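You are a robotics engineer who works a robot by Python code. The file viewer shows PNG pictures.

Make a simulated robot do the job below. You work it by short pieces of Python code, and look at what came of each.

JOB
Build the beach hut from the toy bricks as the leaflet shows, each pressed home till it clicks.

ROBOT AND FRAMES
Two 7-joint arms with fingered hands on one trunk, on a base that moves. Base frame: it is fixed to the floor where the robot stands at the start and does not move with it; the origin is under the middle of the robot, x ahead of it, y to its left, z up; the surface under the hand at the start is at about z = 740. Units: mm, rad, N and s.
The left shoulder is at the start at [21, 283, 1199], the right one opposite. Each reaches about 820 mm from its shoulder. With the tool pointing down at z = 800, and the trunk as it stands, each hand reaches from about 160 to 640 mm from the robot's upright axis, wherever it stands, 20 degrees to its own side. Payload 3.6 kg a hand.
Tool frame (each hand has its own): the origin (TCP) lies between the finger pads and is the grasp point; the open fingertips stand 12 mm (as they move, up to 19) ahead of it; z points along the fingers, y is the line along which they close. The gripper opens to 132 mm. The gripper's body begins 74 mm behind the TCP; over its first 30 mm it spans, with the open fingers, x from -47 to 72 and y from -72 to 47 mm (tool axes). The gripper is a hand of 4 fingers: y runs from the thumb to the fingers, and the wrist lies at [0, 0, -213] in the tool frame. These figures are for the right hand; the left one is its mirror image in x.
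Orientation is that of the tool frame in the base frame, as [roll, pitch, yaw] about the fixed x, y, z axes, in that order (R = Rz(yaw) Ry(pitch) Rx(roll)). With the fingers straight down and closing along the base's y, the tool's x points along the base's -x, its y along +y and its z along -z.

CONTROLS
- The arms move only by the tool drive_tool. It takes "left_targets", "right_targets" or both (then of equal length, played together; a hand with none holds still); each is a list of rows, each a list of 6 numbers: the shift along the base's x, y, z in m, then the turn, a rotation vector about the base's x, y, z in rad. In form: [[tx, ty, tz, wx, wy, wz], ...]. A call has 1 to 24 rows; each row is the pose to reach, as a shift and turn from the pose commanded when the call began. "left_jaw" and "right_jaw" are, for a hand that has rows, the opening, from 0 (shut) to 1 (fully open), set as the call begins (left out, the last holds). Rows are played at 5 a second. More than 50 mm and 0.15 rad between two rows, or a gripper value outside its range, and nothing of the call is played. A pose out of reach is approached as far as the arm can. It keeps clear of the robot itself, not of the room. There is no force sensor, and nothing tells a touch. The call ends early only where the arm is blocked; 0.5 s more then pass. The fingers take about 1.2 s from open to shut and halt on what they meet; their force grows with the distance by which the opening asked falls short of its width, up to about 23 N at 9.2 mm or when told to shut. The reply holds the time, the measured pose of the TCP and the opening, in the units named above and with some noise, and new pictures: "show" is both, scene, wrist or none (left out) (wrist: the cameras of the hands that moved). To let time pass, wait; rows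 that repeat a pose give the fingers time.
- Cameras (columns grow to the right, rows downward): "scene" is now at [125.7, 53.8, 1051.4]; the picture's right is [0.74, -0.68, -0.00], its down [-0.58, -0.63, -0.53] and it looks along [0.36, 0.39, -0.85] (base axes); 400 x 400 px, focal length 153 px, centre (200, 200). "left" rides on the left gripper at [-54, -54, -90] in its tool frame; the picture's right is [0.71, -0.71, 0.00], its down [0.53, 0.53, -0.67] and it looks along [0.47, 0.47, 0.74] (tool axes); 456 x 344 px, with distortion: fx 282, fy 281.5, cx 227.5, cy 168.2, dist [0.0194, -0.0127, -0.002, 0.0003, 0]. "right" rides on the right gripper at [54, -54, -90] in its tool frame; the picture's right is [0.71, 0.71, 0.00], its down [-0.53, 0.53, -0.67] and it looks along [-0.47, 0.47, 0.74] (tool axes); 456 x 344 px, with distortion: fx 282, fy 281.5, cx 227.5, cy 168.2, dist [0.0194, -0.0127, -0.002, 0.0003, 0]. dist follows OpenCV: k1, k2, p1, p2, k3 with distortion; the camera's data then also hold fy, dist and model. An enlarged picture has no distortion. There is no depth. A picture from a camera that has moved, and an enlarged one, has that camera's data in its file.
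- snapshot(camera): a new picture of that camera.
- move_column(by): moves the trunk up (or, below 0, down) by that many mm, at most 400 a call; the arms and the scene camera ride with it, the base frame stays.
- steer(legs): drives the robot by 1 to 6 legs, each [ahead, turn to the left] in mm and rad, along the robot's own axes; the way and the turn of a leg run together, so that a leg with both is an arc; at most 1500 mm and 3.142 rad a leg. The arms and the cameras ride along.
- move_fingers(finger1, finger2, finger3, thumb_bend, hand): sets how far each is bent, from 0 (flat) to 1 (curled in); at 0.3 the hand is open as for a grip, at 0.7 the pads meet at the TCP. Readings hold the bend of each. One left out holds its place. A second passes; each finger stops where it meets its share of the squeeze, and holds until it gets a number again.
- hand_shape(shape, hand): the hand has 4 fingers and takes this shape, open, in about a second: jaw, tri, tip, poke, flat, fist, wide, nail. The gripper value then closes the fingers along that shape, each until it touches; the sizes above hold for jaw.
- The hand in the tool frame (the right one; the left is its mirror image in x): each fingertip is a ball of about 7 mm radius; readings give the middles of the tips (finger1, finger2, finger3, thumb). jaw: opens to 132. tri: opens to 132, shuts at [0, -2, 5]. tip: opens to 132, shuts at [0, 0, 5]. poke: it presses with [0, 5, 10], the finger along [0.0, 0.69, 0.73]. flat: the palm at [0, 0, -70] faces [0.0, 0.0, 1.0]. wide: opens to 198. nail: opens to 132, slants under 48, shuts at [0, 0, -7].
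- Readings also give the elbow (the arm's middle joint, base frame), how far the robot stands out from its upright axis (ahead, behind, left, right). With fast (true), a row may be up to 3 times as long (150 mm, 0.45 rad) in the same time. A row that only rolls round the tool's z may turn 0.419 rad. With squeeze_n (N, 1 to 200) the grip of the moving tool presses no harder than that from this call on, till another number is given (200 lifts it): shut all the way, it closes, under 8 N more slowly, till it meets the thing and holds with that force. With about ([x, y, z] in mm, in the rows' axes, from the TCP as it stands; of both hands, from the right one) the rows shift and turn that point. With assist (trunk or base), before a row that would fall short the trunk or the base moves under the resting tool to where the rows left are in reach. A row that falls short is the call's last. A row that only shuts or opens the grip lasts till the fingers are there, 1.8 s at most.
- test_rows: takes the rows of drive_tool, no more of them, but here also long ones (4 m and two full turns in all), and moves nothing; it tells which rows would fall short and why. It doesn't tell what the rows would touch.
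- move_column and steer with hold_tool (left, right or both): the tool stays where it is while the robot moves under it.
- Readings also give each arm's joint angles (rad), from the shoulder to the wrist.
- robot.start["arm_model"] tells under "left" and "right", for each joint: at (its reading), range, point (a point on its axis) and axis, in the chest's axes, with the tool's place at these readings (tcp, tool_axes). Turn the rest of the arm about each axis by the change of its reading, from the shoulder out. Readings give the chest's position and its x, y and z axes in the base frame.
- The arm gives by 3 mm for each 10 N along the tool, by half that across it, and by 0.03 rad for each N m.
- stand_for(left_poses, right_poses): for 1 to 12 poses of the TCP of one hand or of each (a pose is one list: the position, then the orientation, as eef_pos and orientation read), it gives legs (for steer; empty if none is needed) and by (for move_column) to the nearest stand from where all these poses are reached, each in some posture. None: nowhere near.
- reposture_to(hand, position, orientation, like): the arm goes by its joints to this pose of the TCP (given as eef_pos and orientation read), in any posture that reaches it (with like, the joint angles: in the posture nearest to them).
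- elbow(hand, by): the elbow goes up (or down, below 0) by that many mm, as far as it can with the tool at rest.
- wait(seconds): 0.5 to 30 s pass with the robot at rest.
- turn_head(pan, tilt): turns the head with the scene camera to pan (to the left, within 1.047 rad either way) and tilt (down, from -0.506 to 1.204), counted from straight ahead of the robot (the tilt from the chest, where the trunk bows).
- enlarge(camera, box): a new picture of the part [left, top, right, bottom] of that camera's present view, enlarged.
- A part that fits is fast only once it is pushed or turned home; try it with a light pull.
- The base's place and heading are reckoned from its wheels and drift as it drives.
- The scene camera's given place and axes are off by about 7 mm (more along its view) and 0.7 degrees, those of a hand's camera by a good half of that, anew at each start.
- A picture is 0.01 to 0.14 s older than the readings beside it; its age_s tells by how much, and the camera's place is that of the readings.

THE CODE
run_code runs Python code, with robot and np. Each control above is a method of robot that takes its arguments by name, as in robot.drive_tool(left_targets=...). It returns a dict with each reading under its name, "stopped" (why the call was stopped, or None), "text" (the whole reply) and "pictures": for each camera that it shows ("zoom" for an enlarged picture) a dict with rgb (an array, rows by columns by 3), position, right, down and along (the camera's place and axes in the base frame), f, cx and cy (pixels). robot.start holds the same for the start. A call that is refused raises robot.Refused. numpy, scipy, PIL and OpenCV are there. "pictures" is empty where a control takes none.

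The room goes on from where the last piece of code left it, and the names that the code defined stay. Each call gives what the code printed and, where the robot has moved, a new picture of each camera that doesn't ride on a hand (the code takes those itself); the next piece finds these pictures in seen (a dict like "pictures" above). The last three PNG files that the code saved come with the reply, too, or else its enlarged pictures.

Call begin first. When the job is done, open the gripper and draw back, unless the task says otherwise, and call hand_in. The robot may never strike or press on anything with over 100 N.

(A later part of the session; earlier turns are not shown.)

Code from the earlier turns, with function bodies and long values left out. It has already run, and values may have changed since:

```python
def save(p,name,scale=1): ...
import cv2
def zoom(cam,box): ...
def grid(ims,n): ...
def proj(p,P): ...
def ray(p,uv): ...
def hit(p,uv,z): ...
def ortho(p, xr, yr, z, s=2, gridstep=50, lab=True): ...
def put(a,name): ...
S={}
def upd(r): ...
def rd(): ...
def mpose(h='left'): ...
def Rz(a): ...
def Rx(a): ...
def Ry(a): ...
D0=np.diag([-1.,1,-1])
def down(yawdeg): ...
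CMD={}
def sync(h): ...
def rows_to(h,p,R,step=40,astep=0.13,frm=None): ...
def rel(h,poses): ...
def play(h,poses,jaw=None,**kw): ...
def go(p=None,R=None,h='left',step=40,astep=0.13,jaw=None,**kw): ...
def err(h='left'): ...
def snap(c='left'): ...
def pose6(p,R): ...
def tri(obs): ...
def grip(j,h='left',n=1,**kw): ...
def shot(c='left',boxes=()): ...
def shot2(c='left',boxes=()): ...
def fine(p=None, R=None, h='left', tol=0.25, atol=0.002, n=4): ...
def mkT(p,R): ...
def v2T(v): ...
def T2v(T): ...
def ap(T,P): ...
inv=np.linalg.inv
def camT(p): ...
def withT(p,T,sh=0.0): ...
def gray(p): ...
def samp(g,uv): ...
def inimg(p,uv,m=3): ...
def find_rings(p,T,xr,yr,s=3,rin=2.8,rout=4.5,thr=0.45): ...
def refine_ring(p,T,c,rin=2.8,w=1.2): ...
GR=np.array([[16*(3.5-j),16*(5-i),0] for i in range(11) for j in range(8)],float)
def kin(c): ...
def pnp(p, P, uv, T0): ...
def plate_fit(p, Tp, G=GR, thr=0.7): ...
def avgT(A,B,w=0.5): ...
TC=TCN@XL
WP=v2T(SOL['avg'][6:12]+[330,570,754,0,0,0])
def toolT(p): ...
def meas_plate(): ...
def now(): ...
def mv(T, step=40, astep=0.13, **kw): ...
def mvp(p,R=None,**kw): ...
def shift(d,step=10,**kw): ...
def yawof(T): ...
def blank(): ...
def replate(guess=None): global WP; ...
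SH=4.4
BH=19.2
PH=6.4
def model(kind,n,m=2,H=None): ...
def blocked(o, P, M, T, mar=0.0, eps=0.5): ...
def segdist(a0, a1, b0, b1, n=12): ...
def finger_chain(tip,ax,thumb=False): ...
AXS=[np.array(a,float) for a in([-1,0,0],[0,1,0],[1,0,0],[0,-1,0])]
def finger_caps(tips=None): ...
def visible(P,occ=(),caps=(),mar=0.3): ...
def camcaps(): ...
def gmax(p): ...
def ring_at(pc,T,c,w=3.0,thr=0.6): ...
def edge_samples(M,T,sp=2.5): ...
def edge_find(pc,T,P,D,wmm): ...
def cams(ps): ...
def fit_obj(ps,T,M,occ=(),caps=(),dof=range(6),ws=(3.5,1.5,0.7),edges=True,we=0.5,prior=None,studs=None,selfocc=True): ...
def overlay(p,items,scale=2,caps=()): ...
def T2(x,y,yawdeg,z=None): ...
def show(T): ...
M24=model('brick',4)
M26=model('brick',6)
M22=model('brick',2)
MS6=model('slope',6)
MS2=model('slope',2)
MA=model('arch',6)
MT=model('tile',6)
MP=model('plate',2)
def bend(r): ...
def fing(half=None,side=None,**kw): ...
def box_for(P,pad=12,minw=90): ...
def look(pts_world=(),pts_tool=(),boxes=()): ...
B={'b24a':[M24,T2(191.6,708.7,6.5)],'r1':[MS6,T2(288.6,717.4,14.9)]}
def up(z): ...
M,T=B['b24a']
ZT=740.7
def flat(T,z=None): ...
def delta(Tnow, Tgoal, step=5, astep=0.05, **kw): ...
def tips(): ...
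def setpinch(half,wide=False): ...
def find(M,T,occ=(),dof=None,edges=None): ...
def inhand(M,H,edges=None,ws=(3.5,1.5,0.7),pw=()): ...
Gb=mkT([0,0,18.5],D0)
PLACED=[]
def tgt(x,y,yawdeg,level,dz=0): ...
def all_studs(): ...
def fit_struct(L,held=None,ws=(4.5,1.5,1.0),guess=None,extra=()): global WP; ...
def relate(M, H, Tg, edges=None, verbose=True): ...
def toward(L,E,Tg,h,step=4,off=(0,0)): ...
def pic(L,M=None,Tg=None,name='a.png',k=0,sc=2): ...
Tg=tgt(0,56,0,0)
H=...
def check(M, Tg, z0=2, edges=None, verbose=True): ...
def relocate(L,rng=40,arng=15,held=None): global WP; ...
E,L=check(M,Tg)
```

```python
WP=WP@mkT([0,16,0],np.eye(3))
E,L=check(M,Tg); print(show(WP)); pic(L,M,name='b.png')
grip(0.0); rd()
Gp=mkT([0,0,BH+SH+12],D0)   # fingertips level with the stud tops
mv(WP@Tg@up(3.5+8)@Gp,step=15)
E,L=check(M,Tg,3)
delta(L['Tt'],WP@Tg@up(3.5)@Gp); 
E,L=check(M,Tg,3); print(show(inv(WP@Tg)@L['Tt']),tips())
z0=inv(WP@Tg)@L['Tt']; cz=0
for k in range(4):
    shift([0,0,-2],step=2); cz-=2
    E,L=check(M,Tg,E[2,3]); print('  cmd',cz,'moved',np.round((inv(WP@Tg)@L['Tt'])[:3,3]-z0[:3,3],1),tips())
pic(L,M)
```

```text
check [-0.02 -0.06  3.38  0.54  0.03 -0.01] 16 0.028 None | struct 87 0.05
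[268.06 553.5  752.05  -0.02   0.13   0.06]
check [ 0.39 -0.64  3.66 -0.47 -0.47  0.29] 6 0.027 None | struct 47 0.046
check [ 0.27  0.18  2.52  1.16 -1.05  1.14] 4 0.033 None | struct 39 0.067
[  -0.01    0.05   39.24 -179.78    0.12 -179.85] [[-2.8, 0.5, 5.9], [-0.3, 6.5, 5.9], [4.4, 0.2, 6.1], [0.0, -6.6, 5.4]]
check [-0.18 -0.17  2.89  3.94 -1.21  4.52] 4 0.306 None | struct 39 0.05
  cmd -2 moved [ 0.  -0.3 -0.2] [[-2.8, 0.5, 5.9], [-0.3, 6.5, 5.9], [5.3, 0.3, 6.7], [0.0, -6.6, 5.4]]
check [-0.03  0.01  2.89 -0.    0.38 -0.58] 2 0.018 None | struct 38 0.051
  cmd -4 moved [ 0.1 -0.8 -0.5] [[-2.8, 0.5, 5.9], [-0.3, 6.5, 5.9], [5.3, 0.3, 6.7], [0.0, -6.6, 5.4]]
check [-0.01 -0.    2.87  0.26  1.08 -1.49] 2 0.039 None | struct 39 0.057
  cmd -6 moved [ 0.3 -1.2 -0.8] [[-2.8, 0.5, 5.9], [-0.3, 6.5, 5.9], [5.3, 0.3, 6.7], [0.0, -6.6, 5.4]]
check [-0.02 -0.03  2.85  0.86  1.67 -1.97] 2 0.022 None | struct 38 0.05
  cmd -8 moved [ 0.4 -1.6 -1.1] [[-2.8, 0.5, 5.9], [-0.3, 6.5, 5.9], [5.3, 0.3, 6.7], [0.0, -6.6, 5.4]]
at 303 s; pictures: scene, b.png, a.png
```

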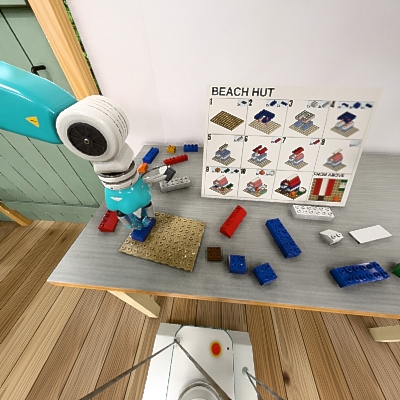

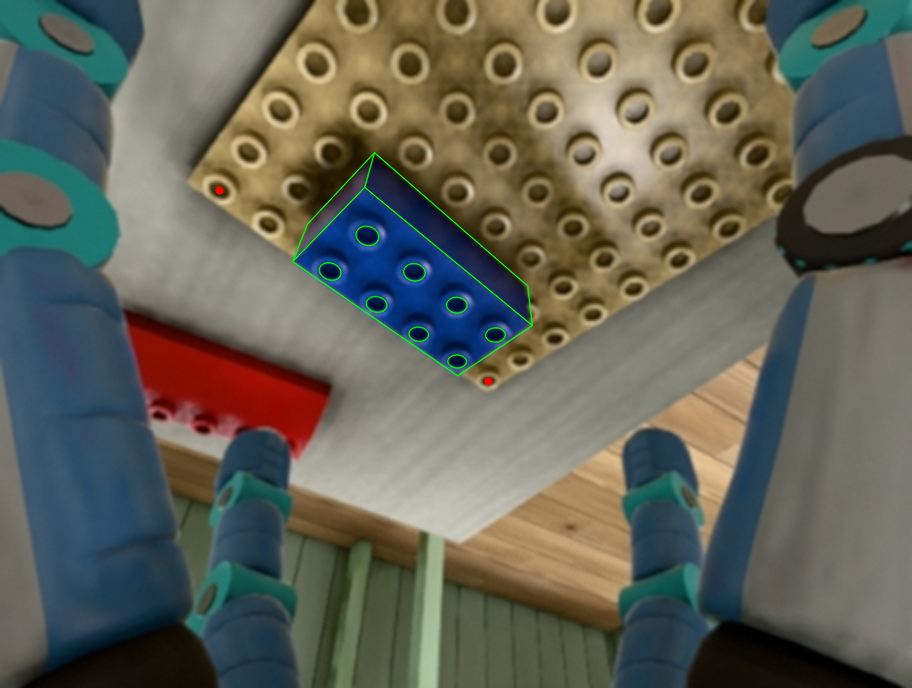

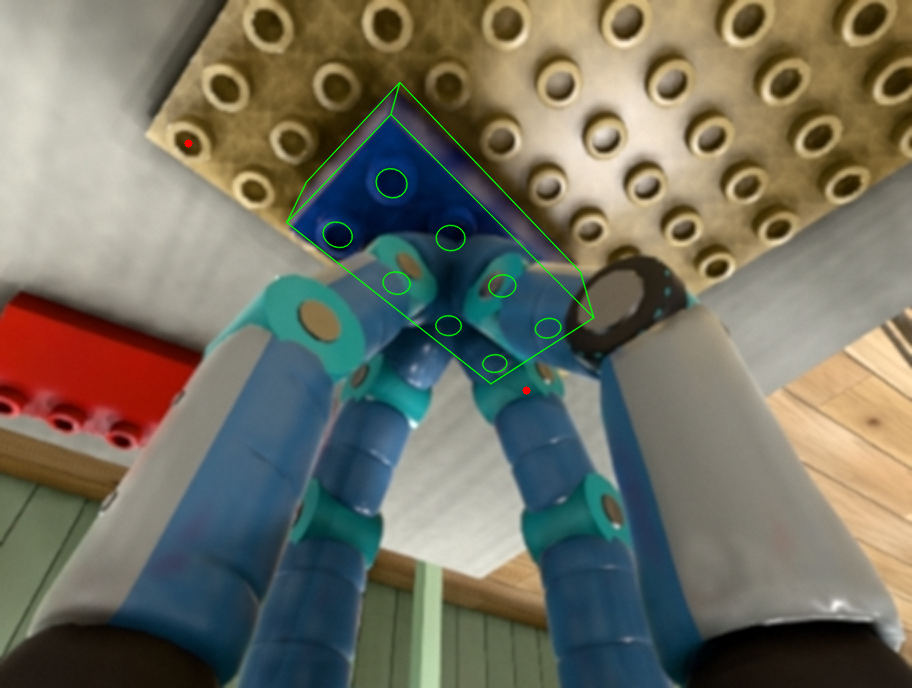

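```python
def toolrel(Tg,M=None):
    L=look(); Ts,j=fit_struct(L,extra=[(M,Tg@up(2))] if M else []); return inv(TC@Ts@Tg),L
for k in range(5):
    shift([0,0,-2],step=2); cz-=2
    Tr,L=toolrel(Tg,M); d=Tr[:3,3]-z0[:3,3]; print('  cmd',cz,'moved',np.round(d,1),'F~',round((d[2]-cz)/0.3),np.round(T2v(WP)[:3],1),tips())
    if d[2]<-3.8: break
shift([0,0,-cz+3],step=3); shift([0,0,25]); grip(0.7)
E,L=check(M,Tg,1); pic(L,M,k=2)
```

```text
cmd -10 moved [ 1.  -2.  -1.9] F~ 27 [267.4 553.9 751.1] [[-2.8, 0.5, 5.9], [-0.3, 6.5, 5.9], [5.3, 0.3, 6.7], [0.0, -6.6, 5.4]]
  cmd -12 moved [ 0.9 -2.  -2.2] F~ 33 [268.  554.1 750.9] [[-2.8, 0.5, 5.9], [-0.3, 6.5, 5.9], [5.3, 0.3, 6.7], [0.0, -6.6, 5.4]]
  cmd -14 moved [ 0.6 -2.2 -2.5] F~ 38 [267.9 554.6 750.6] [[-2.8, 0.5, 5.9], [-0.3, 6.5, 5.9], [5.3, 0.3, 6.7], [0.0, -6.6, 5.4]]
  cmd -16 moved [ 0.4 -2.3 -2.8] F~ 44 [268.  554.4 750.8] [[-2.8, 0.5, 5.9], [-0.3, 6.5, 5.9], [5.3, 0.3, 6.7], [0.0, -6.6, 5.4]]
  cmd -18 moved [ 0.3 -2.4 -3. ] F~ 50 [268.8 554.1 750.5] [[-2.8, 0.5, 5.9], [-0.3, 6.5, 5.9], [5.3, 0.3, 6.7], [0.0, -6.6, 5.4]]
check [-0.3   0.26  1.    4.89  0.24  0.02] 16 0.039 None | struct 55 0.058
at 312 s; pictures: scene, a.png
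```

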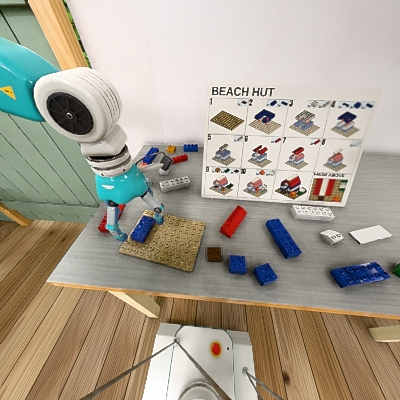

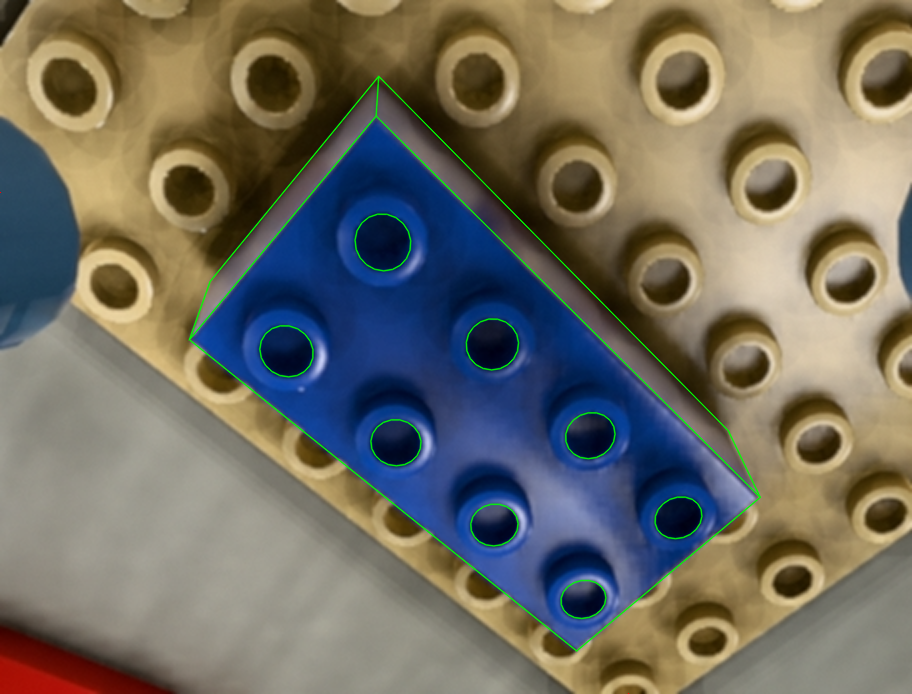

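```python
def press(M,Tg,xy,ztop,F=40,yaw=0,verbose=True,tilt=None):
    # closed hand presses at xy (brick frame); ztop: height of the touched surface in the target frame
    Gp=mkT([xy[0],xy[1],ztop+12],Rz(np.radians(yaw))@D0 if tilt is None else tilt)
    mv(WP@Tg@up(7)@Gp,step=15)
    Tr,L=toolrel(Tg,M)
    delta(L['Tt'],WP@Tg@up(0.5)@Gp)
    Tr,L=toolrel(Tg,M); z0=Tr[:3,3].copy(); cz=0; log=[np.round(z0-Gp[:3,3],1).tolist()]
    for k in range(8):
        Fn=0 if k==0 else (d[2]-cz)/0.3
        if Fn>F-3: break
        st=float(np.clip((F-Fn)*0.3+0.5,2,7))
        lat=(WP@Tg)[:3,:3]@np.r_[np.clip(Gp[:2,3]-Tr[:2,3],-1.5,1.5)*0.7,0]
        shift(lat+[0,0,-st],step=2); cz-=st
        Tr,L=toolrel(Tg,M); d=Tr[:3,3]-z0; log.append(np.round(Tr[:3,3]-Gp[:3,3],1).tolist()+[round((d[2]-cz)/0.3)])
    if verbose: print('press',log)
    shift([0,0,-cz+2],step=3); shift([0,0,8],step=8)
grip(0.0); rd()
press(M,Tg,(0,7),BH+SH+1.6,F=40)
shift([0,0,15]); grip(0.7)
E,L=check(M,Tg,0.5); pic(L,M,k=2)
```

```text
press [[-0.2, -0.5, 1.2], [0.5, -0.3, 0.2, 20], [0.9, 1.2, -2.2, 34], [0.9, 1.1, -2.4, 41]]
check [ 0.   -0.09  0.11 -0.16 -0.07 -0.03] 16 0.048 None | struct 31 0.049
at 327 s; pictures: scene, a.png
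```

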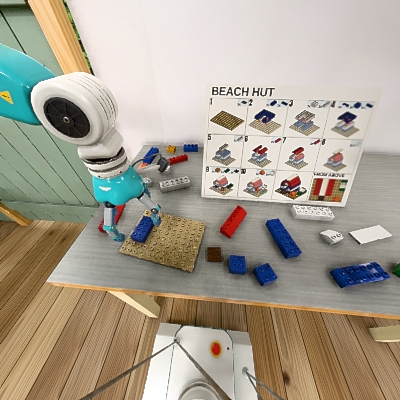

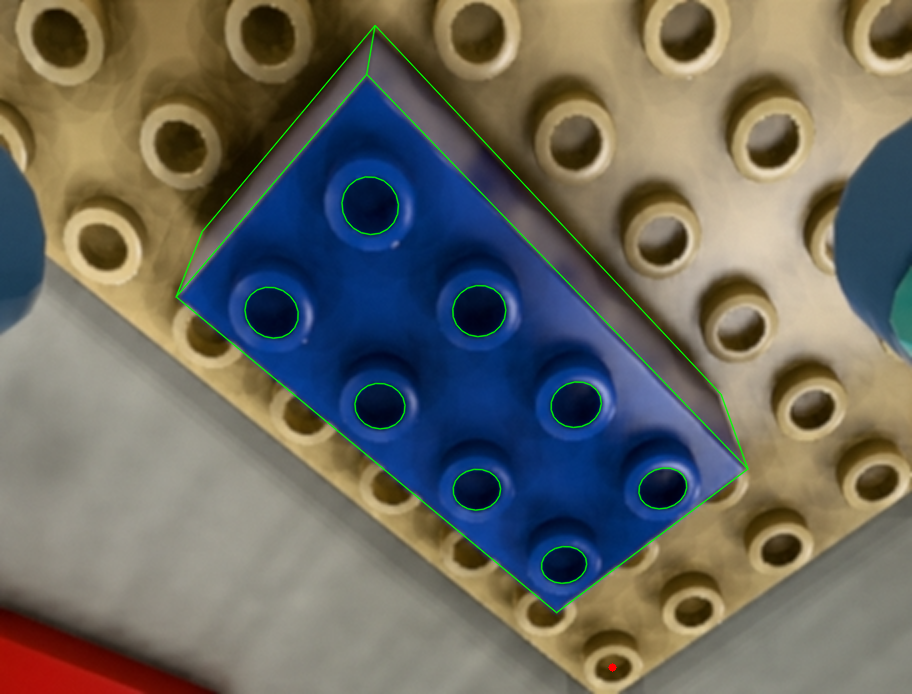

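```python
PLACED.append(('b24a',M24,Tg)); del B['b24a']
shift([0,0,40],step=20)
upd(robot.hand_shape(shape='wide',hand='left'))
mvp([260,420,870],down(120)); L1=look(); print(S['left_joint angles'],err())
mvp([270,290,890],down(135)); L2=look(); print(S['left_joint angles'],err())
put(ortho(withT(L1['ps'][0],L1['Wc']),(190,450),(200,480),ZT+BH+SH,3,20),'a.png')
put(ortho(withT(L2['ps'][0],L2['Wc']),(190,490),(-40,350),ZT+BH+SH,3,20),'b.png')
```

```text
[1.122, 0.248, -1.302, 1.709, -2.028, 1.59, 1.969] (array([-0.8,  0. , -0.8]), array([-0.0056, -0.0002, -0.0038]))
time_s: 334.1
left_eef_pos: [266.8, 355.7, 878.3]
left_orientation: [-3.14, 0.004, -0.918]
left_width: 195.4
left_shape: wide
left_bend: [0.0, 0.0, 0.0, 0.02]
left_fingertips: [[-104.1, -0.2, -16.8], [-0.2, 104.1, -17.9], [104.3, -0.4, -17.7], [-0.2, -104.7, -18.3]]
left_joint angles: [1.182, 0.042, -1.274, 1.499, -2.026, 1.618, 2.1]
left_elbow: [202.5, 635.7, 1093.3]
left hand out of reach, approached as far as the arm can: row 3 (row 3: the arm would meet the other arm; short by 30.0 mm and 0.07 rad)
right_eef_pos: [291.1, 239.1, 1101.8]
right_orientation: [3.14, -0.002, -2.965]
right_width:
[1.182, 0.044, -1.274, 1.501, -2.028, 1.616, 2.1] (array([ 0. , -0.1, -0.1]), array([0., 0., 0.]))
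at 335 s; pictures: scene, a.png, b.png
```

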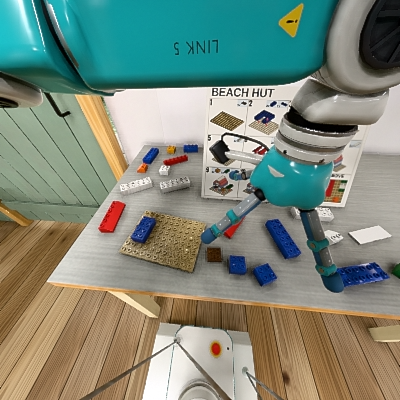

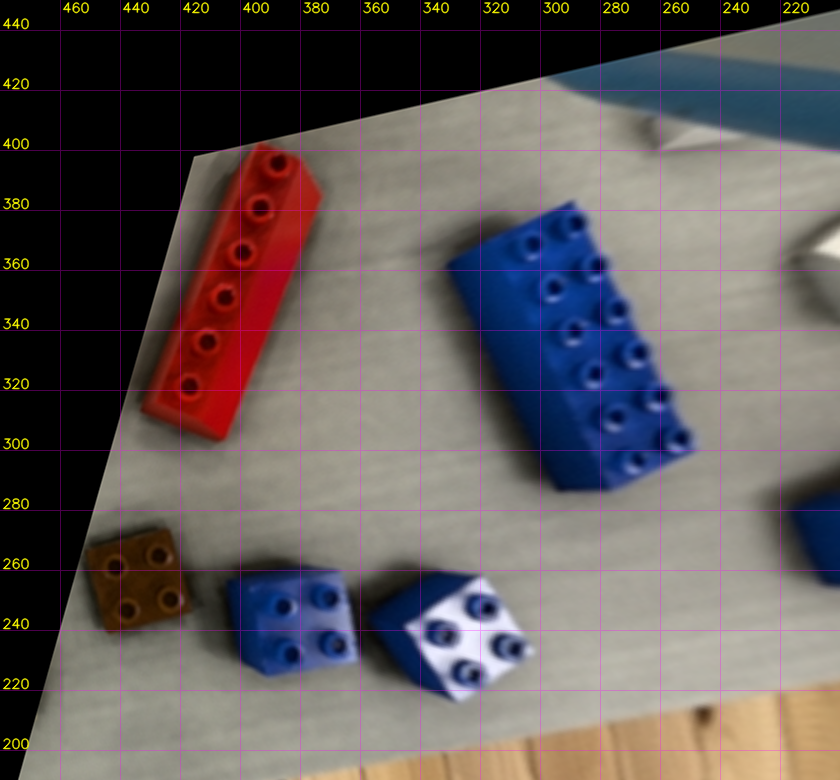

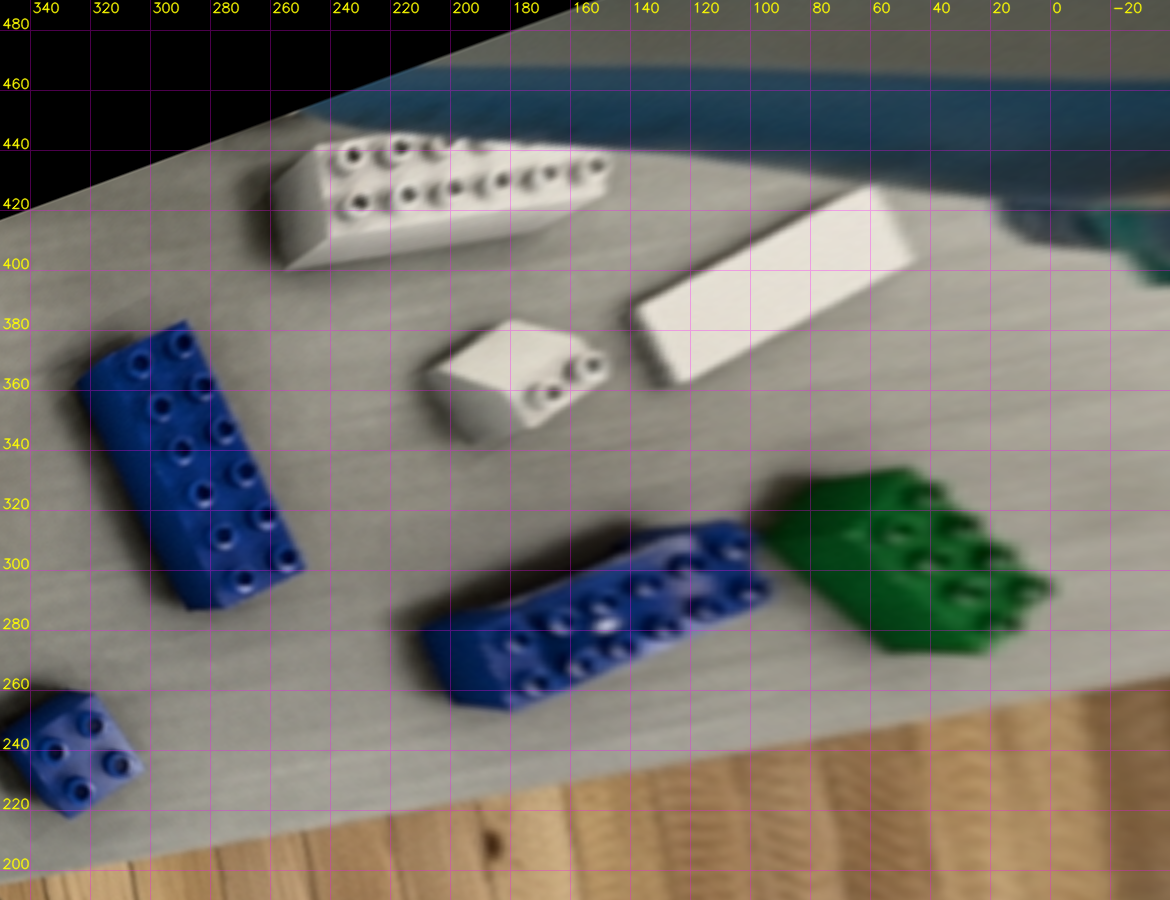

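```python
sync('right'); go([170,0,1100],down(0),h='right'); print(S['right_eef_pos'],S['right_elbow'],S['stands out'])
B.update({'b26a':[M26,T2(336.2,278.4,25.3)],'r2':[MS6,T2(355.3,394.6,-21.9)],'b22a':[M22,T2(241.5,376,10)],'b22b':[M22,T2(236.5,322,33)],
 'brown':[MP,T2(255,436,14)],'w26c':[M26,T2(436.6,191.7,99)],'wslope':[MS2,T2(370,164,125)],'tile':[MT,T2(402,62,118)],'arch':[MA,T2(285,138.5,114.5)],'green':[M24,T2(305,25,50)],
 'w26a':[M26,T2(412,721,-43)],'w26b':[M26,T2(452,602,-56)],'w22':[M22,T2(512,666,5)],'orange':[MS2,T2(502,755,190)],'r3':[MS6,T2(590,652,-53)],'b26b':[M26,T2(588,768,3)],
 'yellow':[M22,T2(662,705,5)],'b24b':[M24,T2(690,626,102)],'r4':[MS6,T2(680,510,90)]})
def convex(V):
    from scipy.spatial import ConvexHull
    h=ConvexHull(V); return dict(planes=[(e[:3],-e[3]) for e in h.equations],V=np.array(V,float))
def mkleaf(a,b,c,d,e,f): return convex(np.array([a,b,c,d,e,f],float))
ENV={'leaflet':mkleaf([418,513,740],[496,86,740],[575,541,1008],[653,114,1008],[606,547,740],[684,120,740]),
     'wall':dict(planes=[(np.array([-0.984,-0.179,0]),-822.0)]),
     'table':dict(planes=[(np.array([0,0,1.]),740.7),(np.array([-0.984,-0.179,0]),-226),(np.array([-0.179,0.984,0]),718)])}
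def sd(M,P): return np.max([P@n-c for n,c in M['planes']],0)
def sdb(M,P):
    d=sd(M,P)
    if M.get('kind') in('brick','arch','plate','tile','slope'):
        q=np.abs(P-[0,0,M['H']/2])-[8*M['n'],8*M['m'],M['H']/2]
        d=np.maximum(d,np.where(q.max(1)>0,np.linalg.norm(np.maximum(q,0),axis=1),d))
        for s in M['studs']:
            r=np.hypot(*(P[:,:2]-s[:2]).T)-4.7; z=np.abs(P[:,2]-s[2]+SH/2)-SH/2
            d=np.minimum(d,np.where((r>0)|(z>0),np.hypot(np.maximum(r,0),np.maximum(z,0)),np.maximum(r,z)))
    return d
def hand_spheres(tp=None):
    tp=S['left_fingertips'] if tp is None else tp; P=[];R=[];N=[]
    for i,t in enumerate(tp):
        c=finger_chain(np.array(t,float),AXS[i],i==3)
        for (a,b,r0,r1) in[(c[0],c[1],9,10),(c[1],c[2],10,8.5),(c[2],c[3],8.5,7)]:
            for s in np.linspace(0,1,7): P.append(a+s*(b-a));R.append(r0+s*(r1-r0));N.append('f%d'%(i+1))
    for z in(-84,-100):
        for a in np.arange(8)*np.pi/4: P.append([31*np.cos(a),31*np.sin(a),z]);R.append(15);N.append('palm')
    for z in(-125,-145,-165,-185): P.append([0,0,z]);R.append(38);N.append('wrist')
    P.append([0,0,-213]);R.append(55);N.append('joint')
    P.append([-58,-58,-98]);R.append(24);N.append('cam'); P.append([-52,-52,-122]);R.append(12);N.append('cam')
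    return np.array(P,float),np.array(R,float),np.array(N)
MPL=model('plate',8,11)
def bodies(skip=()):
    o=[(k,v,np.eye(4)) for k,v in ENV.items()]+[(k,v[0],v[1]) for k,v in B.items()]+[(n,m,WP@t) for n,m,t in PLACED]+[('plate',MPL,WP@up(-SH-PH))]
    return [b for b in o if b[0] not in skip]
def clear(T,hs=None,skip=(),n=3):
    P,R,N=hs or hand_spheres(); Pw=ap(T,P); out=[]
    for k,m,t in bodies(skip):
        if k not in ENV and np.linalg.norm(t[:3,3]-T[:3,3])>330: continue
        d=sdb(m,ap(inv(t),Pw))-R; j=d.argmin(); out.append((round(float(d[j]),1),k,str(N[j])))
    return sorted(out)[:n]
def ptips(half): return [[-103.5,0,-17],[0,half+7,5],[103.5,0,-17],[0,-half-7,5]]
HS24=hand_spheres(ptips(24))
M,T=B['b26a']
for a in (0,180):
    G=T@mkT([0,0,0],Rz(np.radians(a)))@Gb; print(clear(G,HS24,['b26a','table']))
def test(Ts):
    sync('left'); t=robot.test_rows(left_targets=rel('left',[(T[:3,3],T[:3,:3]) for T in Ts]))['text']; return t.split('\n')[0][:300]
print(test([up(80)@T@Gb,T@Gb]))
blank()
```

```text
time_s: 336.4
left_eef_pos: [267.1, 355.6, 877.8]
left_orientation: [3.141, 0.004, -0.918]
left_width: 195.4
left_shape: wide
left_bend: [0.0, 0.0, 0.0, 0.02]
left_fingertips: [[-104.1, -0.2, -16.8], [-0.2, 104.1, -17.9], [104.3, -0.4, -17.7], [-0.2, -104.7, -18.3]]
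left_joint angles: [1.187, 0.045, -1.286, 1.497, -2.019, 1.604, 2.101]
left_elbow: [206.2, 636.5, 1097.2]
right_eef_pos: [239.2, 122.2, 1099.4]
right_orientation: [-3.141, -0.006, -3.047]
right_width: 132.3
right_shape: jaw
right_bend: [0.3, 0.3, 0.3, 0.3]
right_fingertips: [[72.0, 0.3, 5.0], [0.0, 72.3, 4.8], [-72.4, 0.1, 5.8], [0
[239.2, 122.2, 1099.4] [209.9, -132.7, 1181.2] [433.0, 260.0, 351.0, 623.0]
[(31.0, 'leaflet', 'f1'), (42.9, 'wslope', 'f4'), (48.4, 'r2', 'f1')]
[(31.0, 'leaflet', 'f3'), (43.4, 'wslope', 'f2'), (48.4, 'r2', 'f3')]
left hand would fall short: row 1, 2 (row 1: the arm would meet the robot's body; short by 48.0 mm and 0.785 rad; the last pose is in reach with the trunk moved by -450.0 mm; with assist the robot looks for a place from which the rows are in reach)
at 336 s; pictures: scene, z.png
```

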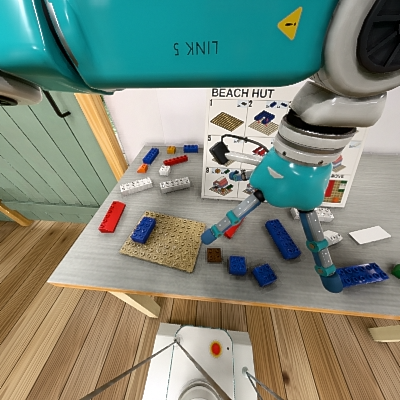

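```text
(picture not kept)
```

```python
def play(h,poses,jaw=None,**kw):
    r=None
    for i in range(0,len(poses),24):
        ch=poses[i:i+24]
        a={h+'_targets':rel(h,ch)}
        if jaw is not None: a[h+'_jaw']=float(jaw)
        r=upd(robot.drive_tool(**a,**kw))
        CMD[h]=(np.array(ch[-1][0],float),ch[-1][1])
        if r['stopped'] or 'short' in r['text']:
            sync(h); raise RuntimeError([l for l in r['text'].split('\n') if 'short' in l or 'block' in l or 'stop' in l],r['stopped'])
    return r
def turn_to(hd,ahead=0):
    x,y,h=S['robot x, y, heading']; d=hd-h
    r=upd(robot.steer(legs=[[float(ahead-27*abs(d)),float(d)]])); sync('left'); sync('right'); print('base',r['robot x, y, heading'])
def mvc(T,hs=None,skip=(),mar=8,step=35,astep=0.13,via=None):
    # free move with a clearance check along the way
    sync('left'); rows=rows_to('left',T[:3,3],T[:3,:3],step,astep) if via is None else None
    if via is not None:
        rows=[]; f=CMD['left']
        for V in list(via)+[T]: rows+=rows_to('left',V[:3,3],V[:3,:3],step,astep,frm=f); f=rows[-1]
    hs=hs or hand_spheres()
    for p,R in rows:
        c=clear(mkT(p,R),hs,skip,1)[0]
        if c[0]<mar: raise RuntimeError(('too close',c,np.round(p)))
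    return play('left',rows)
mvc(mkT([240,560,900],down(60))); print(S['left_joint angles'])
turn_to(-0.35)
print(S['left_eef_pos'],S['left_joint angles'],S['right_eef_pos'])
M,T=B['b26a']
print(test([up(80)@T@Gb,T@Gb]))
print(test([WP@tgt(48,24,90,0)@up(60)@Gb,WP@tgt(48,24,90,0)@Gb]))
robot.turn_head(pan=0.6,tilt=0.8); blank()
```

```text
[1.175, 0.742, -1.365, 2.108, -1.89, 1.468, 0.902]
base [-76.5, 401.0, -0.358]
[279.1, 400.0, 904.5] [1.176, 0.738, -1.365, 2.105, -1.89, 1.471, 0.908] [57.8, 23.6, 1100.7]
every row is in reach
every row is in reach
at 343 s; pictures: scene, z.png
```

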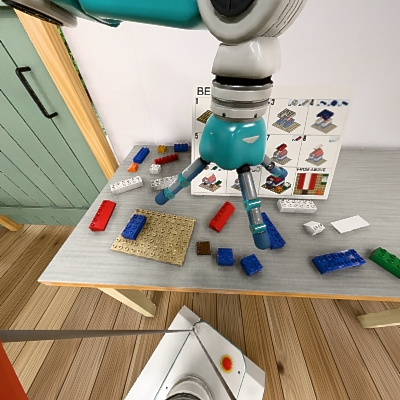

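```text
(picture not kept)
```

```python
def acquire(M,T,rng=16,arng=16,L=None):
    T=flat(T,ZT); big=M['V']+np.sign(M['V']*[1,1,0])*rng
    L=L or look([ap(T,big)]); p=cams(L['ps'][1:2])[0]; p['_g']=gmax(p)
    T0=inv(L['Wc'])@T@up(M['H']+SH); a=8*M['n']+rng+10; b=8*M['m']+rng+15
    pk=find_rings(p,T0,(-a,a),(-b,b),thr=0.6); P=pk[:,:2]; st=M['studs'][:,:2]
    g=np.arange(-rng,rng+.1,1.0); Dd=np.stack([x.ravel() for x in np.meshgrid(g,g)],-1); best=(-1,)
    for an in np.radians(np.arange(-arng,arng+.1,1.0)):
        Q=st@Rz(an)[:2,:2].T+Dd[:,None]
        d2=((Q[:,:,None]-P[None,None])**2).sum(-1); s=(np.exp(-d2/4)*pk[:,2]).max(2).sum(1)-0.0005*(Dd**2).sum(1)
        k=s.argmax()
        if s[k]>best[0]: best=(s[k],Dd[k],an)
    T1=T@mkT([*best[1],0],Rz(best[2]))
    Tc,i=fit_obj(L['ps'],inv(L['Wc'])@T1,M,caps=L['caps'],edges=False,dof=[0,1,2,5] if len(st)>2 else [0,1,5]); L['Tc']=Tc
    print('acquire score %.1f/%d'%(best[0],len(st)),'shift',np.round(best[1]),round(np.degrees(best[2])),show(L['Wc']@Tc),i)
    return L['Wc']@Tc,i,L
def side_ok(): 
    t=np.array(S['left_fingertips']); return t[0,0]<-101 and t[2,0]>101
def approach(name,G,half=24,zsafe=860,back=60):
    M,T=B[name]
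    if not side_ok(): upd(robot.hand_shape(shape='wide',hand='left')); rd()
    setpinch(half)
    A=up(back)@flat(T,ZT)@G; cur=mkT(*mpose())
    via=[mkT([cur[0,3],cur[1,3],max(zsafe,cur[2,3])],cur[:3,:3]),mkT([A[0,3],A[1,3],max(zsafe,A[2,3])],A[:3,:3])] if np.hypot(*(A[:2,3]-cur[:2,3]))>25 else None
    mvc(A,via=via)
    T,i,L=acquire(M,T); B[name][1]=flat(T)
    put(overlay(L['ps'][0],[(M,L['Tc'],(0,255,0))],1.5),'a.png')
    print('clear',clear(flat(T,ZT)@G,None,[name,'table']))
    return i
def grasp(name,G,half=11,lift=45,edges=None):
    M,T=B[name]
    mv(up(20)@flat(T)@G,step=12)
    T,i,L=find(M,T); assert i['nr']>=3 or M['kind']=='tile',i
    delta(L['Tt'],up(5)@flat(T)@G)
    T,i,L=find(M,T); delta(L['Tt'],flat(T)@G)
    T,i,L=find(M,T); e=inv(flat(T)@G)@L['Tt']; print('at grasp',show(e),i['nr'],i['er'])
    if np.linalg.norm(e[:3,3])>1.5:
        delta(L['Tt'],flat(T)@G); T,i,L=find(M,T); e=inv(flat(T)@G)@L['Tt']; print('at grasp',show(e),i['nr'],i['er'])
    assert np.linalg.norm(e[:3,3])<3
    H=inv(L['Tt'])@T; B[name][1]=flat(T)
    fing(half=half); rd(); print('tips',tips()[1::2])
    shift([0,0,9],step=3)
    H,i,L=inhand(M,H,edges); print('in hand',show(inv(H)),i)
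    put(overlay(L['ps'][0],[(M,L['Tc'],(0,255,0))],1.5),'b.png')
    if lift: shift([0,0,lift-9],step=10)
    return H
approach('b26a',Gb)
```

```text
acquire score 10.4/12 shift [2. 1.] 1 [337.43 280.51 739.52   0.     0.    26.37] {'nr': 24, 'er': 0.033, 'ne': 0, 'ee': None}
clear [(29.6, 'leaflet', 'f1'), (44.0, 'wslope', 'f4'), (45.3, 'r2', 'f1')]
at 349 s; pictures: scene, a.png
```

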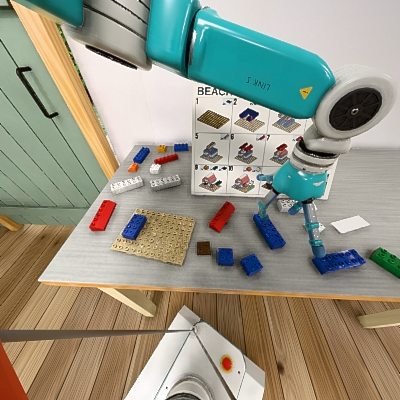

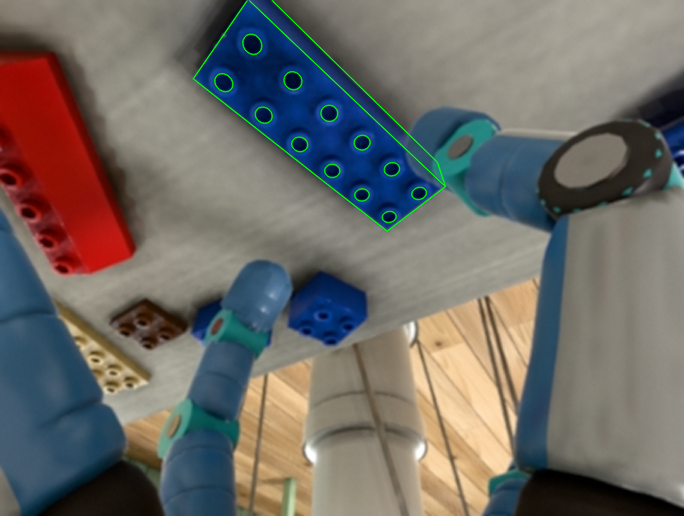

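```python
H=grasp('b26a',Gb); M=B.pop('b26a')[0]
def carry(M,H,Tg,h=45,zsafe=None,off=(0,0),reloc=True):
    A=WP@mkT([off[0],off[1],h],np.eye(3))@Tg@inv(H); cur=mkT(*mpose()); zs=max(A[2,3],cur[2,3],zsafe or 830)
    mvc(A,via=[mkT([cur[0,3],cur[1,3],zs],cur[:3,:3]),mkT([A[0,3],A[1,3],zs],A[:3,:3])],step=25,astep=0.1)
    H,i,L=inhand(M,H)
    if reloc: relocate(L,held=(M,H),rng=20,arng=6)
    E,H,L=relate(M,H,Tg); pic(L,M,name='c.png',sc=1.5)
    return E,H,L
def toward(L,E,Tg,h,step=4,off=(0,0)):
    Wt=L['Wc']@L['Ts']@mkT([off[0],off[1],h],np.eye(3))@Tg
    return delta(L['Tt'],Wt@inv(TC@L['Tc']),step=step)
Tg=tgt(48,24,-90,0)
E,H,L=carry(M,H,Tg,off=(3,0)); print(show(WP),S['left_joint angles'])
```

```text
at grasp [ 0.13 -1.31 -0.03  0.04  0.09  0.23] 24 0.036
tips [[0.9, 21.0, 5.4], [0.8, -19.5, 6.0]]
in hand [  0.04  -0.98  18.7  179.3   -0.   179.77] {'nr': 12, 'er': 0.015, 'ne': 0, 'ee': None}
relocate 13 [(11.6, 11.6, 0.0, -1.0, 2.0, 0.5), (11.6, 11.6, 0.0, -1.0, -14.0, 0.5), (10.1, 11.6, 3.0, -1.0, 18.0, 0.5)]
E [ 3.43  4.29 45.39  0.19  0.36 -0.18] hand [  0.01  -1.04  18.67 179.33   0.02 179.85] 12 0.028 None | struct 39 0.034
[266.46 556.39 750.62  -0.07   0.06   0.73] [1.147, 1.183, -1.827, 2.154, -2.11, 0.972, -1.389]
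at 364 s; pictures: scene, b.png, c.png
```

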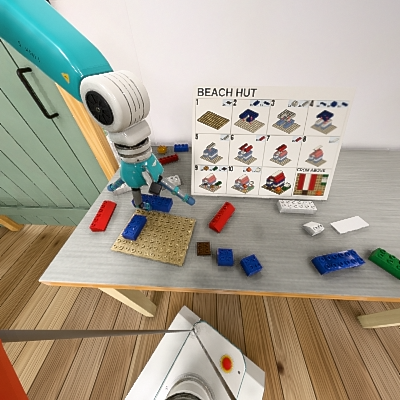

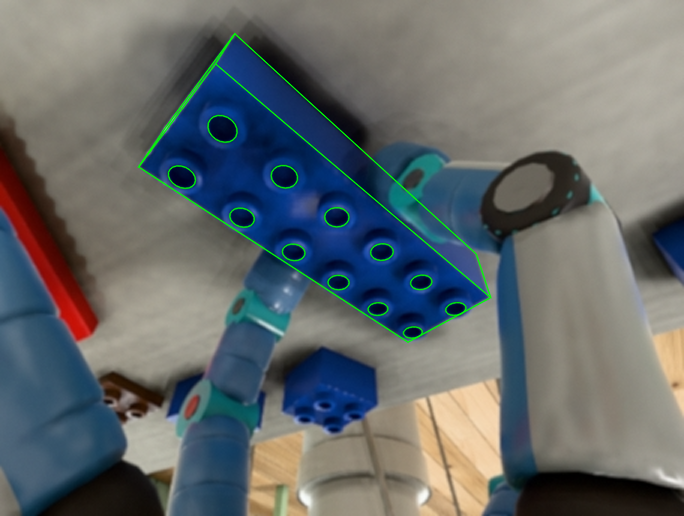

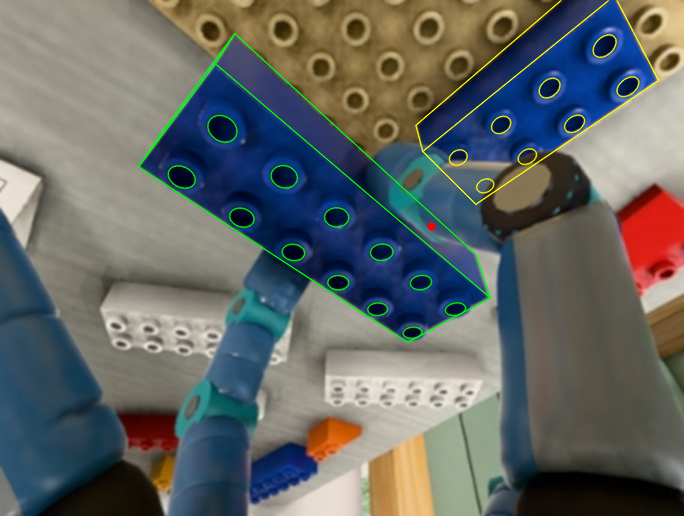

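```python
def lat(E): return float(np.hypot(*E[:2,3]))
def seat(M,H,Tg,E,L,off=(0,0),edges=None,hs=(30,12),tol=0.6):
    for h in hs:
        if E[2,3]>h+2: toward(L,E,Tg,h,off=off); E,H,L=relate(M,H,Tg,edges)
    toward(L,E,Tg,7.5,off=np.array(off)*0.5); E,H,L=relate(M,H,Tg,edges)
    for k in range(6):
        toward(L,E,Tg,6.3 if k%2==0 else 5.6); E,H,L=relate(M,H,Tg,edges)
        if lat(E)<tol or E[2,3]<4.0: break
    for k in range(5):
        if E[2,3]<3.85: break
        toward(L,E,Tg,3.0 if k==0 else E[2,3]-1.0,step=2); E,H,L=relate(M,H,Tg,edges)
    return E,H,L
E,H,L=seat(M,H,Tg,E,L,off=(3,0)); pic(L,M,sc=1.5); print(tips())
```

```text
E [ 0.06  2.32 28.61  0.36 -0.02 -0.2 ] hand [  0.02  -1.05  18.68 179.36   0.01 179.86] 12 0.028 None | struct 34 0.046
E [ 0.88  4.67 12.23 -0.13  0.06 -0.12] hand [ -0.    -1.05  18.68 179.44  -0.02 179.86] 12 0.025 None | struct 17 0.026
E [ 0.28  0.95  8.2  -0.36  0.03  0.39] hand [ -0.    -1.04  18.67 179.39  -0.04 179.86] 12 0.027 None | struct 17 0.028
E [-0.09  0.18  5.44  0.21  0.08 -0.16] hand [  0.01  -1.05  18.69 179.4   -0.01 179.85] 12 0.027 None | struct 23 0.033
E [-0.15  0.22  3.87  0.3   0.37  0.04] hand [  0.02  -1.15  18.68 179.45   0.22 179.78] 12 0.025 None | struct 27 0.035
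E [-0.12  0.22  3.75  0.05  0.23 -0.01] hand [ -0.05  -0.98  18.45 179.56   0.76 179.84] 12 0.021 None | struct 26 0.032
[[-104.1, -0.2, -16.8], [0.9, 21.0, 5.4], [104.3, -0.4, -17.7], [-0.3, -19.4, 4.3]]
at 371 s; pictures: scene, a.png
```

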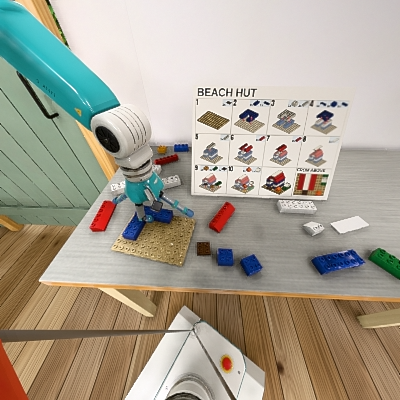

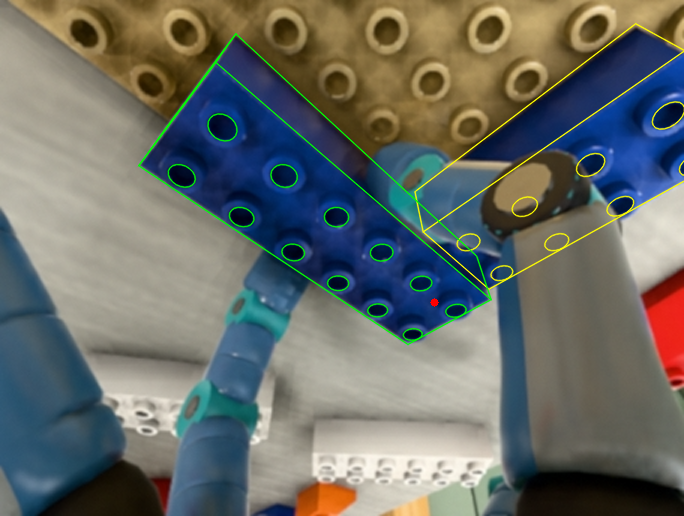

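```python
def release(half=20,lift=32):
    fing(half=half); rd(); t=np.array(S['left_fingertips'])
    if min(t[1,1],-t[3,1])<half+7-2.2: fing(half=half); rd()
    print('open',tips()[1::2])
    shift([0,0,9],step=3); shift([0,0,lift-9],step=8)
def closehand():
    upd(robot.hand_shape(shape='jaw',hand='left')); grip(0.0); rd()
def corners(M,E): 
    c=np.array([[sx*(8*M['n']-8),sy*8,0] for sx in(-1,1) for sy in(-1,1)],float); return c,ap(E,c)[:,2]
def toolyaw(Tg): return round(np.degrees(yawof(inv(WP@Tg)@mkT(*mpose())@mkT([0,0,0],D0)))/90)*90
def top_at(M,E,xy): return ap(E,[xy[0],xy[1],M['H']+(SH if len(M['studs']) else 0)])[2]
def inspect(M,Tg,z0=1,op=0.75,edges=None):
    mv(WP@Tg@mkT([0,0,M['H']+38],Rz(np.radians(toolyaw(Tg)))@D0),step=12); grip(op)
    E,L=check(M,Tg,z0,edges); print('   corner heights',np.round(corners(M,E)[1],2)); return E,L
release(); E,L=check(M,Tg,3.5)
shift([0,0,15]); closehand()
press(M,Tg,(18,0),top_at(M,E,(18,0)),F=55)
E,L=inspect(M,Tg,2); pic(L,M,sc=1.5)
```

```text
open [[-0.9, 27.9, 4.9], [-0.3, -29.0, 4.2]]
check [-0.11  0.13  3.7  -0.29  0.36  0.07] 24 0.03 None | struct 25 0.047
press [[-1.0, 0.1, 0.6], [0.2, 0.7, -1.3, 17], [-0.1, 0.2, -2.2, 37], [-0.2, 0.2, -2.7, 55]]
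check [-0.16  0.25  1.93  0.51  2.46 -0.01] 24 0.031 None | struct 34 0.062
   corner heights [3.57 3.72 0.14 0.28]
at 395 s; pictures: scene, a.png
```

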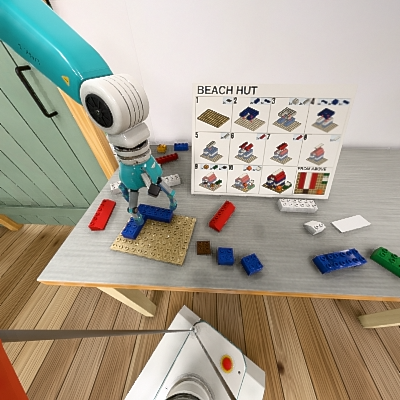

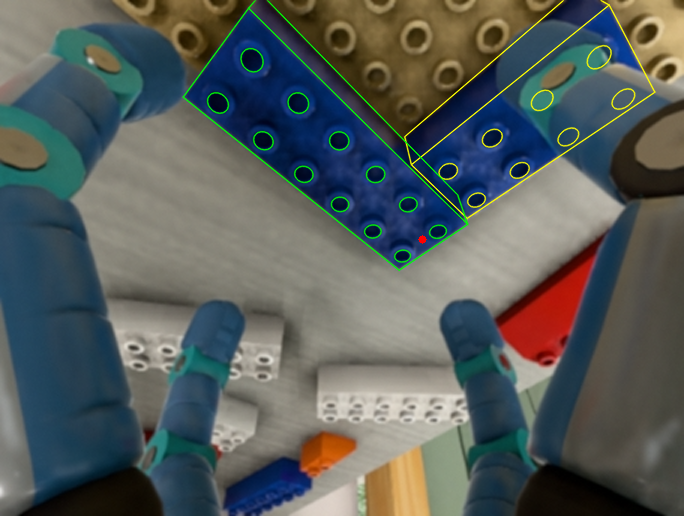

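```python
grip(0.0); rd()
press(M,Tg,(-32,0),top_at(M,E,(-32,0)),F=50)
E,L=inspect(M,Tg,0.5); pic(L,M,sc=1.5)
```

```text
WEAK structure fit {'nr': 6, 'er': 0.034, 'ne': 0, 'ee': None}
WEAK structure fit {'nr': 7, 'er': 0.023, 'ne': 0, 'ee': None}
WEAK structure fit {'nr': 7, 'er': 0.028, 'ne': 0, 'ee': None}
WEAK structure fit {'nr': 7, 'er': 0.026, 'ne': 0, 'ee': None}
WEAK structure fit {'nr': 7, 'er': 0.02, 'ne': 0, 'ee': None}
press [[1.5, -0.5, 0.3], [0.8, 0.0, -1.8, 16], [0.3, -0.3, -3.2, 35], [0.2, -0.3, -3.4, 51]]
check [-0.15  0.19  0.37  0.4  -0.1   0.06] 24 0.041 None | struct 33 0.064
   corner heights [0.24 0.35 0.38 0.49]
at 412 s; pictures: scene, a.png
```

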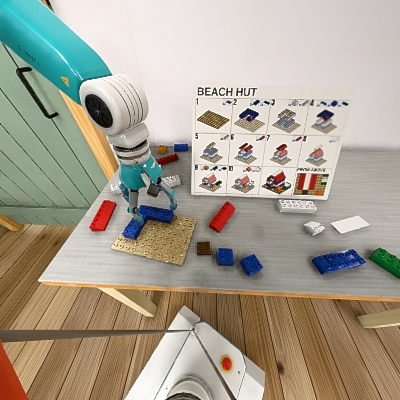

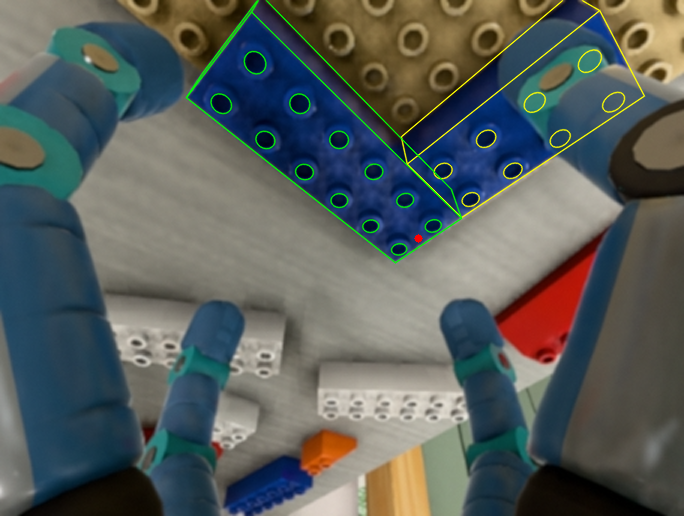

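```python
def fit_struct(L,held=None,ws=(4.5,1.5,1.0),guess=None,extra=()):
    global WP
    T0=inv(L['Wc'])@(WP if guess is None else guess)
    occ=[(m,T0@t) for n,m,t in PLACED]+([(held[0],inv(TC)@held[1])] if held else [])+[(m,T0@t) for m,t in extra]
    Tc,i=fit_obj(L['ps'],T0,None,occ=occ,caps=L['caps'],studs=all_studs(),edges=False,ws=ws,prior=[.003,.003,.003,8,8,1])
    if i['nr']>=5 and i['er']<0.3: WP=L['Wc']@Tc
    else: print('WEAK structure fit',i)
    L['Ts']=Tc
    return Tc,i
grip(0.0); rd()
press(M,Tg,(32,0),BH+SH,F=45)
E,L=inspect(M,Tg,0.3)
upd(robot.hand_shape(shape='wide',hand='left'))
for yw,dx,dy in[(-90,20,15),(0,35,0),(90,45,40)]:
    mvc(WP@mkT([dx,dy,55],down(yw))); E,L=check(M,Tg,0.3); print(np.round(corners(M,E)[1],2))
    E1,L=check(M24,PLACED[0][2],0.1); 
pic(L,M24,sc=1.5)
```

```text
press [[0.1, -0.6, 1.4], [0.0, -0.6, 0.3, 20], [0.1, -0.6, -0.0, 42], [0.1, -0.6, -0.1, 48]]
check [-0.14  0.22  0.14  0.43  0.38  0.01] 24 0.048 None | struct 30 0.06
   corner heights [ 0.35  0.47 -0.18 -0.06]
check [-0.12 -0.05  0.12 -0.29  0.17 -0.05] 24 0.038 None | struct 76 0.048
[ 0.28  0.2   0.05 -0.04]
check [ 0.01  0.07 -0.01 -0.16  0.07  0.06] 16 0.058 None | struct 83 0.056
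check [-0.05 -0.    0.15  0.1   0.08  0.05] 24 0.034 None | struct 125 0.047
[0.19 0.22 0.08 0.1 ]
check [-0.08 -0.02 -0.02 -0.16  0.08  0.05] 16 0.035 None | struct 110 0.07
check [ 0.05  0.06  0.13 -0.05  0.15  0.04] 24 0.052 None | struct 143 0.057
[0.24 0.23 0.03 0.01]
check [ 0.21  0.12  0.24  0.17 -0.04 -0.11] 16 0.039 None | struct 166 0.094
at 439 s; pictures: scene, a.png
```

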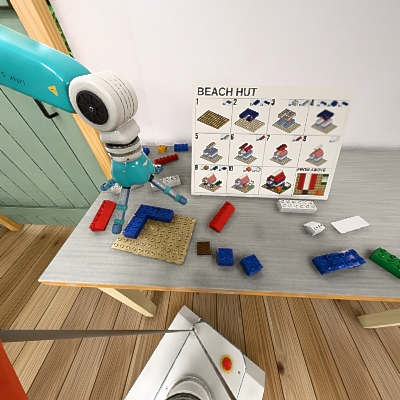

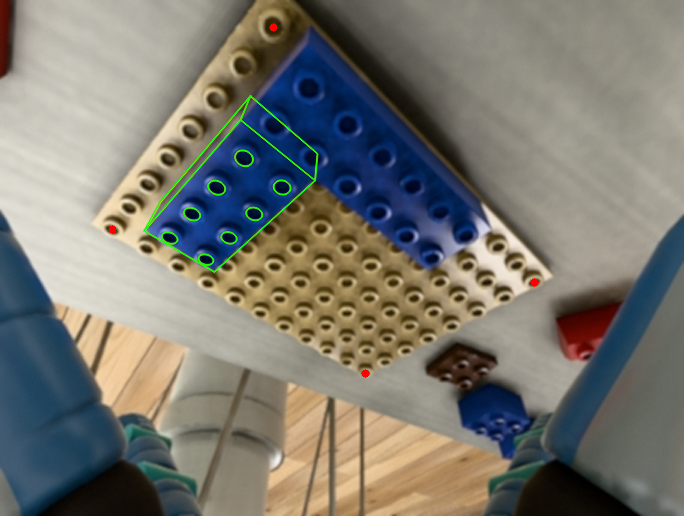

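```python
PLACED.append(('b26a',M,Tg))
mvc(mkT([300,680,920],down(-30)))
turn_to(-0.65)
print(S['left_eef_pos'],S['left_joint angles'],S['left_elbow'])
mvc(mkT([400,660,880],down(-120))); L1=look(); print(S['left_joint angles'],S['left_elbow'])
mvc(mkT([530,690,900],down(-150))); L2=look(); print(S['left_joint angles'],S['left_elbow'])
put(ortho(withT(L1['ps'][0],L1['Wc']),(350,650),(500,830),ZT+BH+SH,3,20),'a.png')
put(ortho(withT(L2['ps'][0],L2['Wc']),(500,780),(420,830),ZT+BH+SH,3,20),'b.png')
save(L2['ps'][0],'c.png',2)
```

```text
base [-76.3, 411.3, -0.652]
[363.7, 569.8, 920.0] [0.892, 1.756, -1.37, 2.443, -1.829, 1.073, -0.759] [349.6, 821.4, 1277.7]
[0.714, 1.904, -1.463, 2.255, -1.808, 0.787, -2.381] [313.3, 843.8, 1303.7]
Traceback (most recent call last):
  File "code54", line 7, in <module>
    mvc(mkT([530,690,900],down(-150))); L2=look(); print(S['left_joint angles'],S['left_elbow'])
    ~~~^^^^^^^^^^^^^^^^^^^^^^^^^^^^^^^
  File "code47", line 26, in mvc
    return play('left',rows)
  File "code47", line 11, in play
    sync(h); raise RuntimeError([l for l in r['text'].split('\n') if 'short' in l or 'block' in l or 'stop' in l],r['stopped'])
             ^^^^^^^^^^^^^^^^^^^^^^^^^^^^^^^^^^^^^^^^^^^^^^^^^^^^^^^^^^^^^^^^^^^^^^^^^^^^^^^^^^^^^^^^^^^^^^^^^^^^^^^^^^^^^^^^^^
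RuntimeError: (['left hand out of reach, approached as far as the arm can: row 4 (row 4: joint 7 at its end (1 is at the shoulder); short by 29.0 mm and 0.105 rad)'], None)
at 449 s; pictures: scene
```

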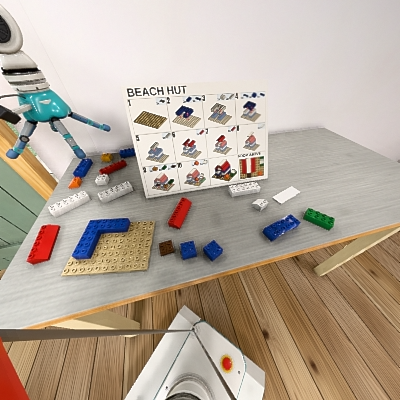

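```python
L2=look(); print(S['left_eef_pos'],S['left_joint angles'],S['left_elbow'])
put(ortho(withT(L1['ps'][0],L1['Wc']),(350,650),(500,830),ZT+BH+SH,3,20),'a.png')
put(ortho(withT(L2['ps'][0],L2['Wc']),(500,780),(420,830),ZT+BH+SH,3,20),'b.png')
save(L2['ps'][0],'c.png',2)
```

```text
[479.0, 676.4, 889.5] [0.539, 1.843, -1.169, 1.967, -1.548, 0.876, -3.0] [325.9, 845.3, 1288.2]
at 450 s; pictures: scene, a.png, b.png, c.png
```

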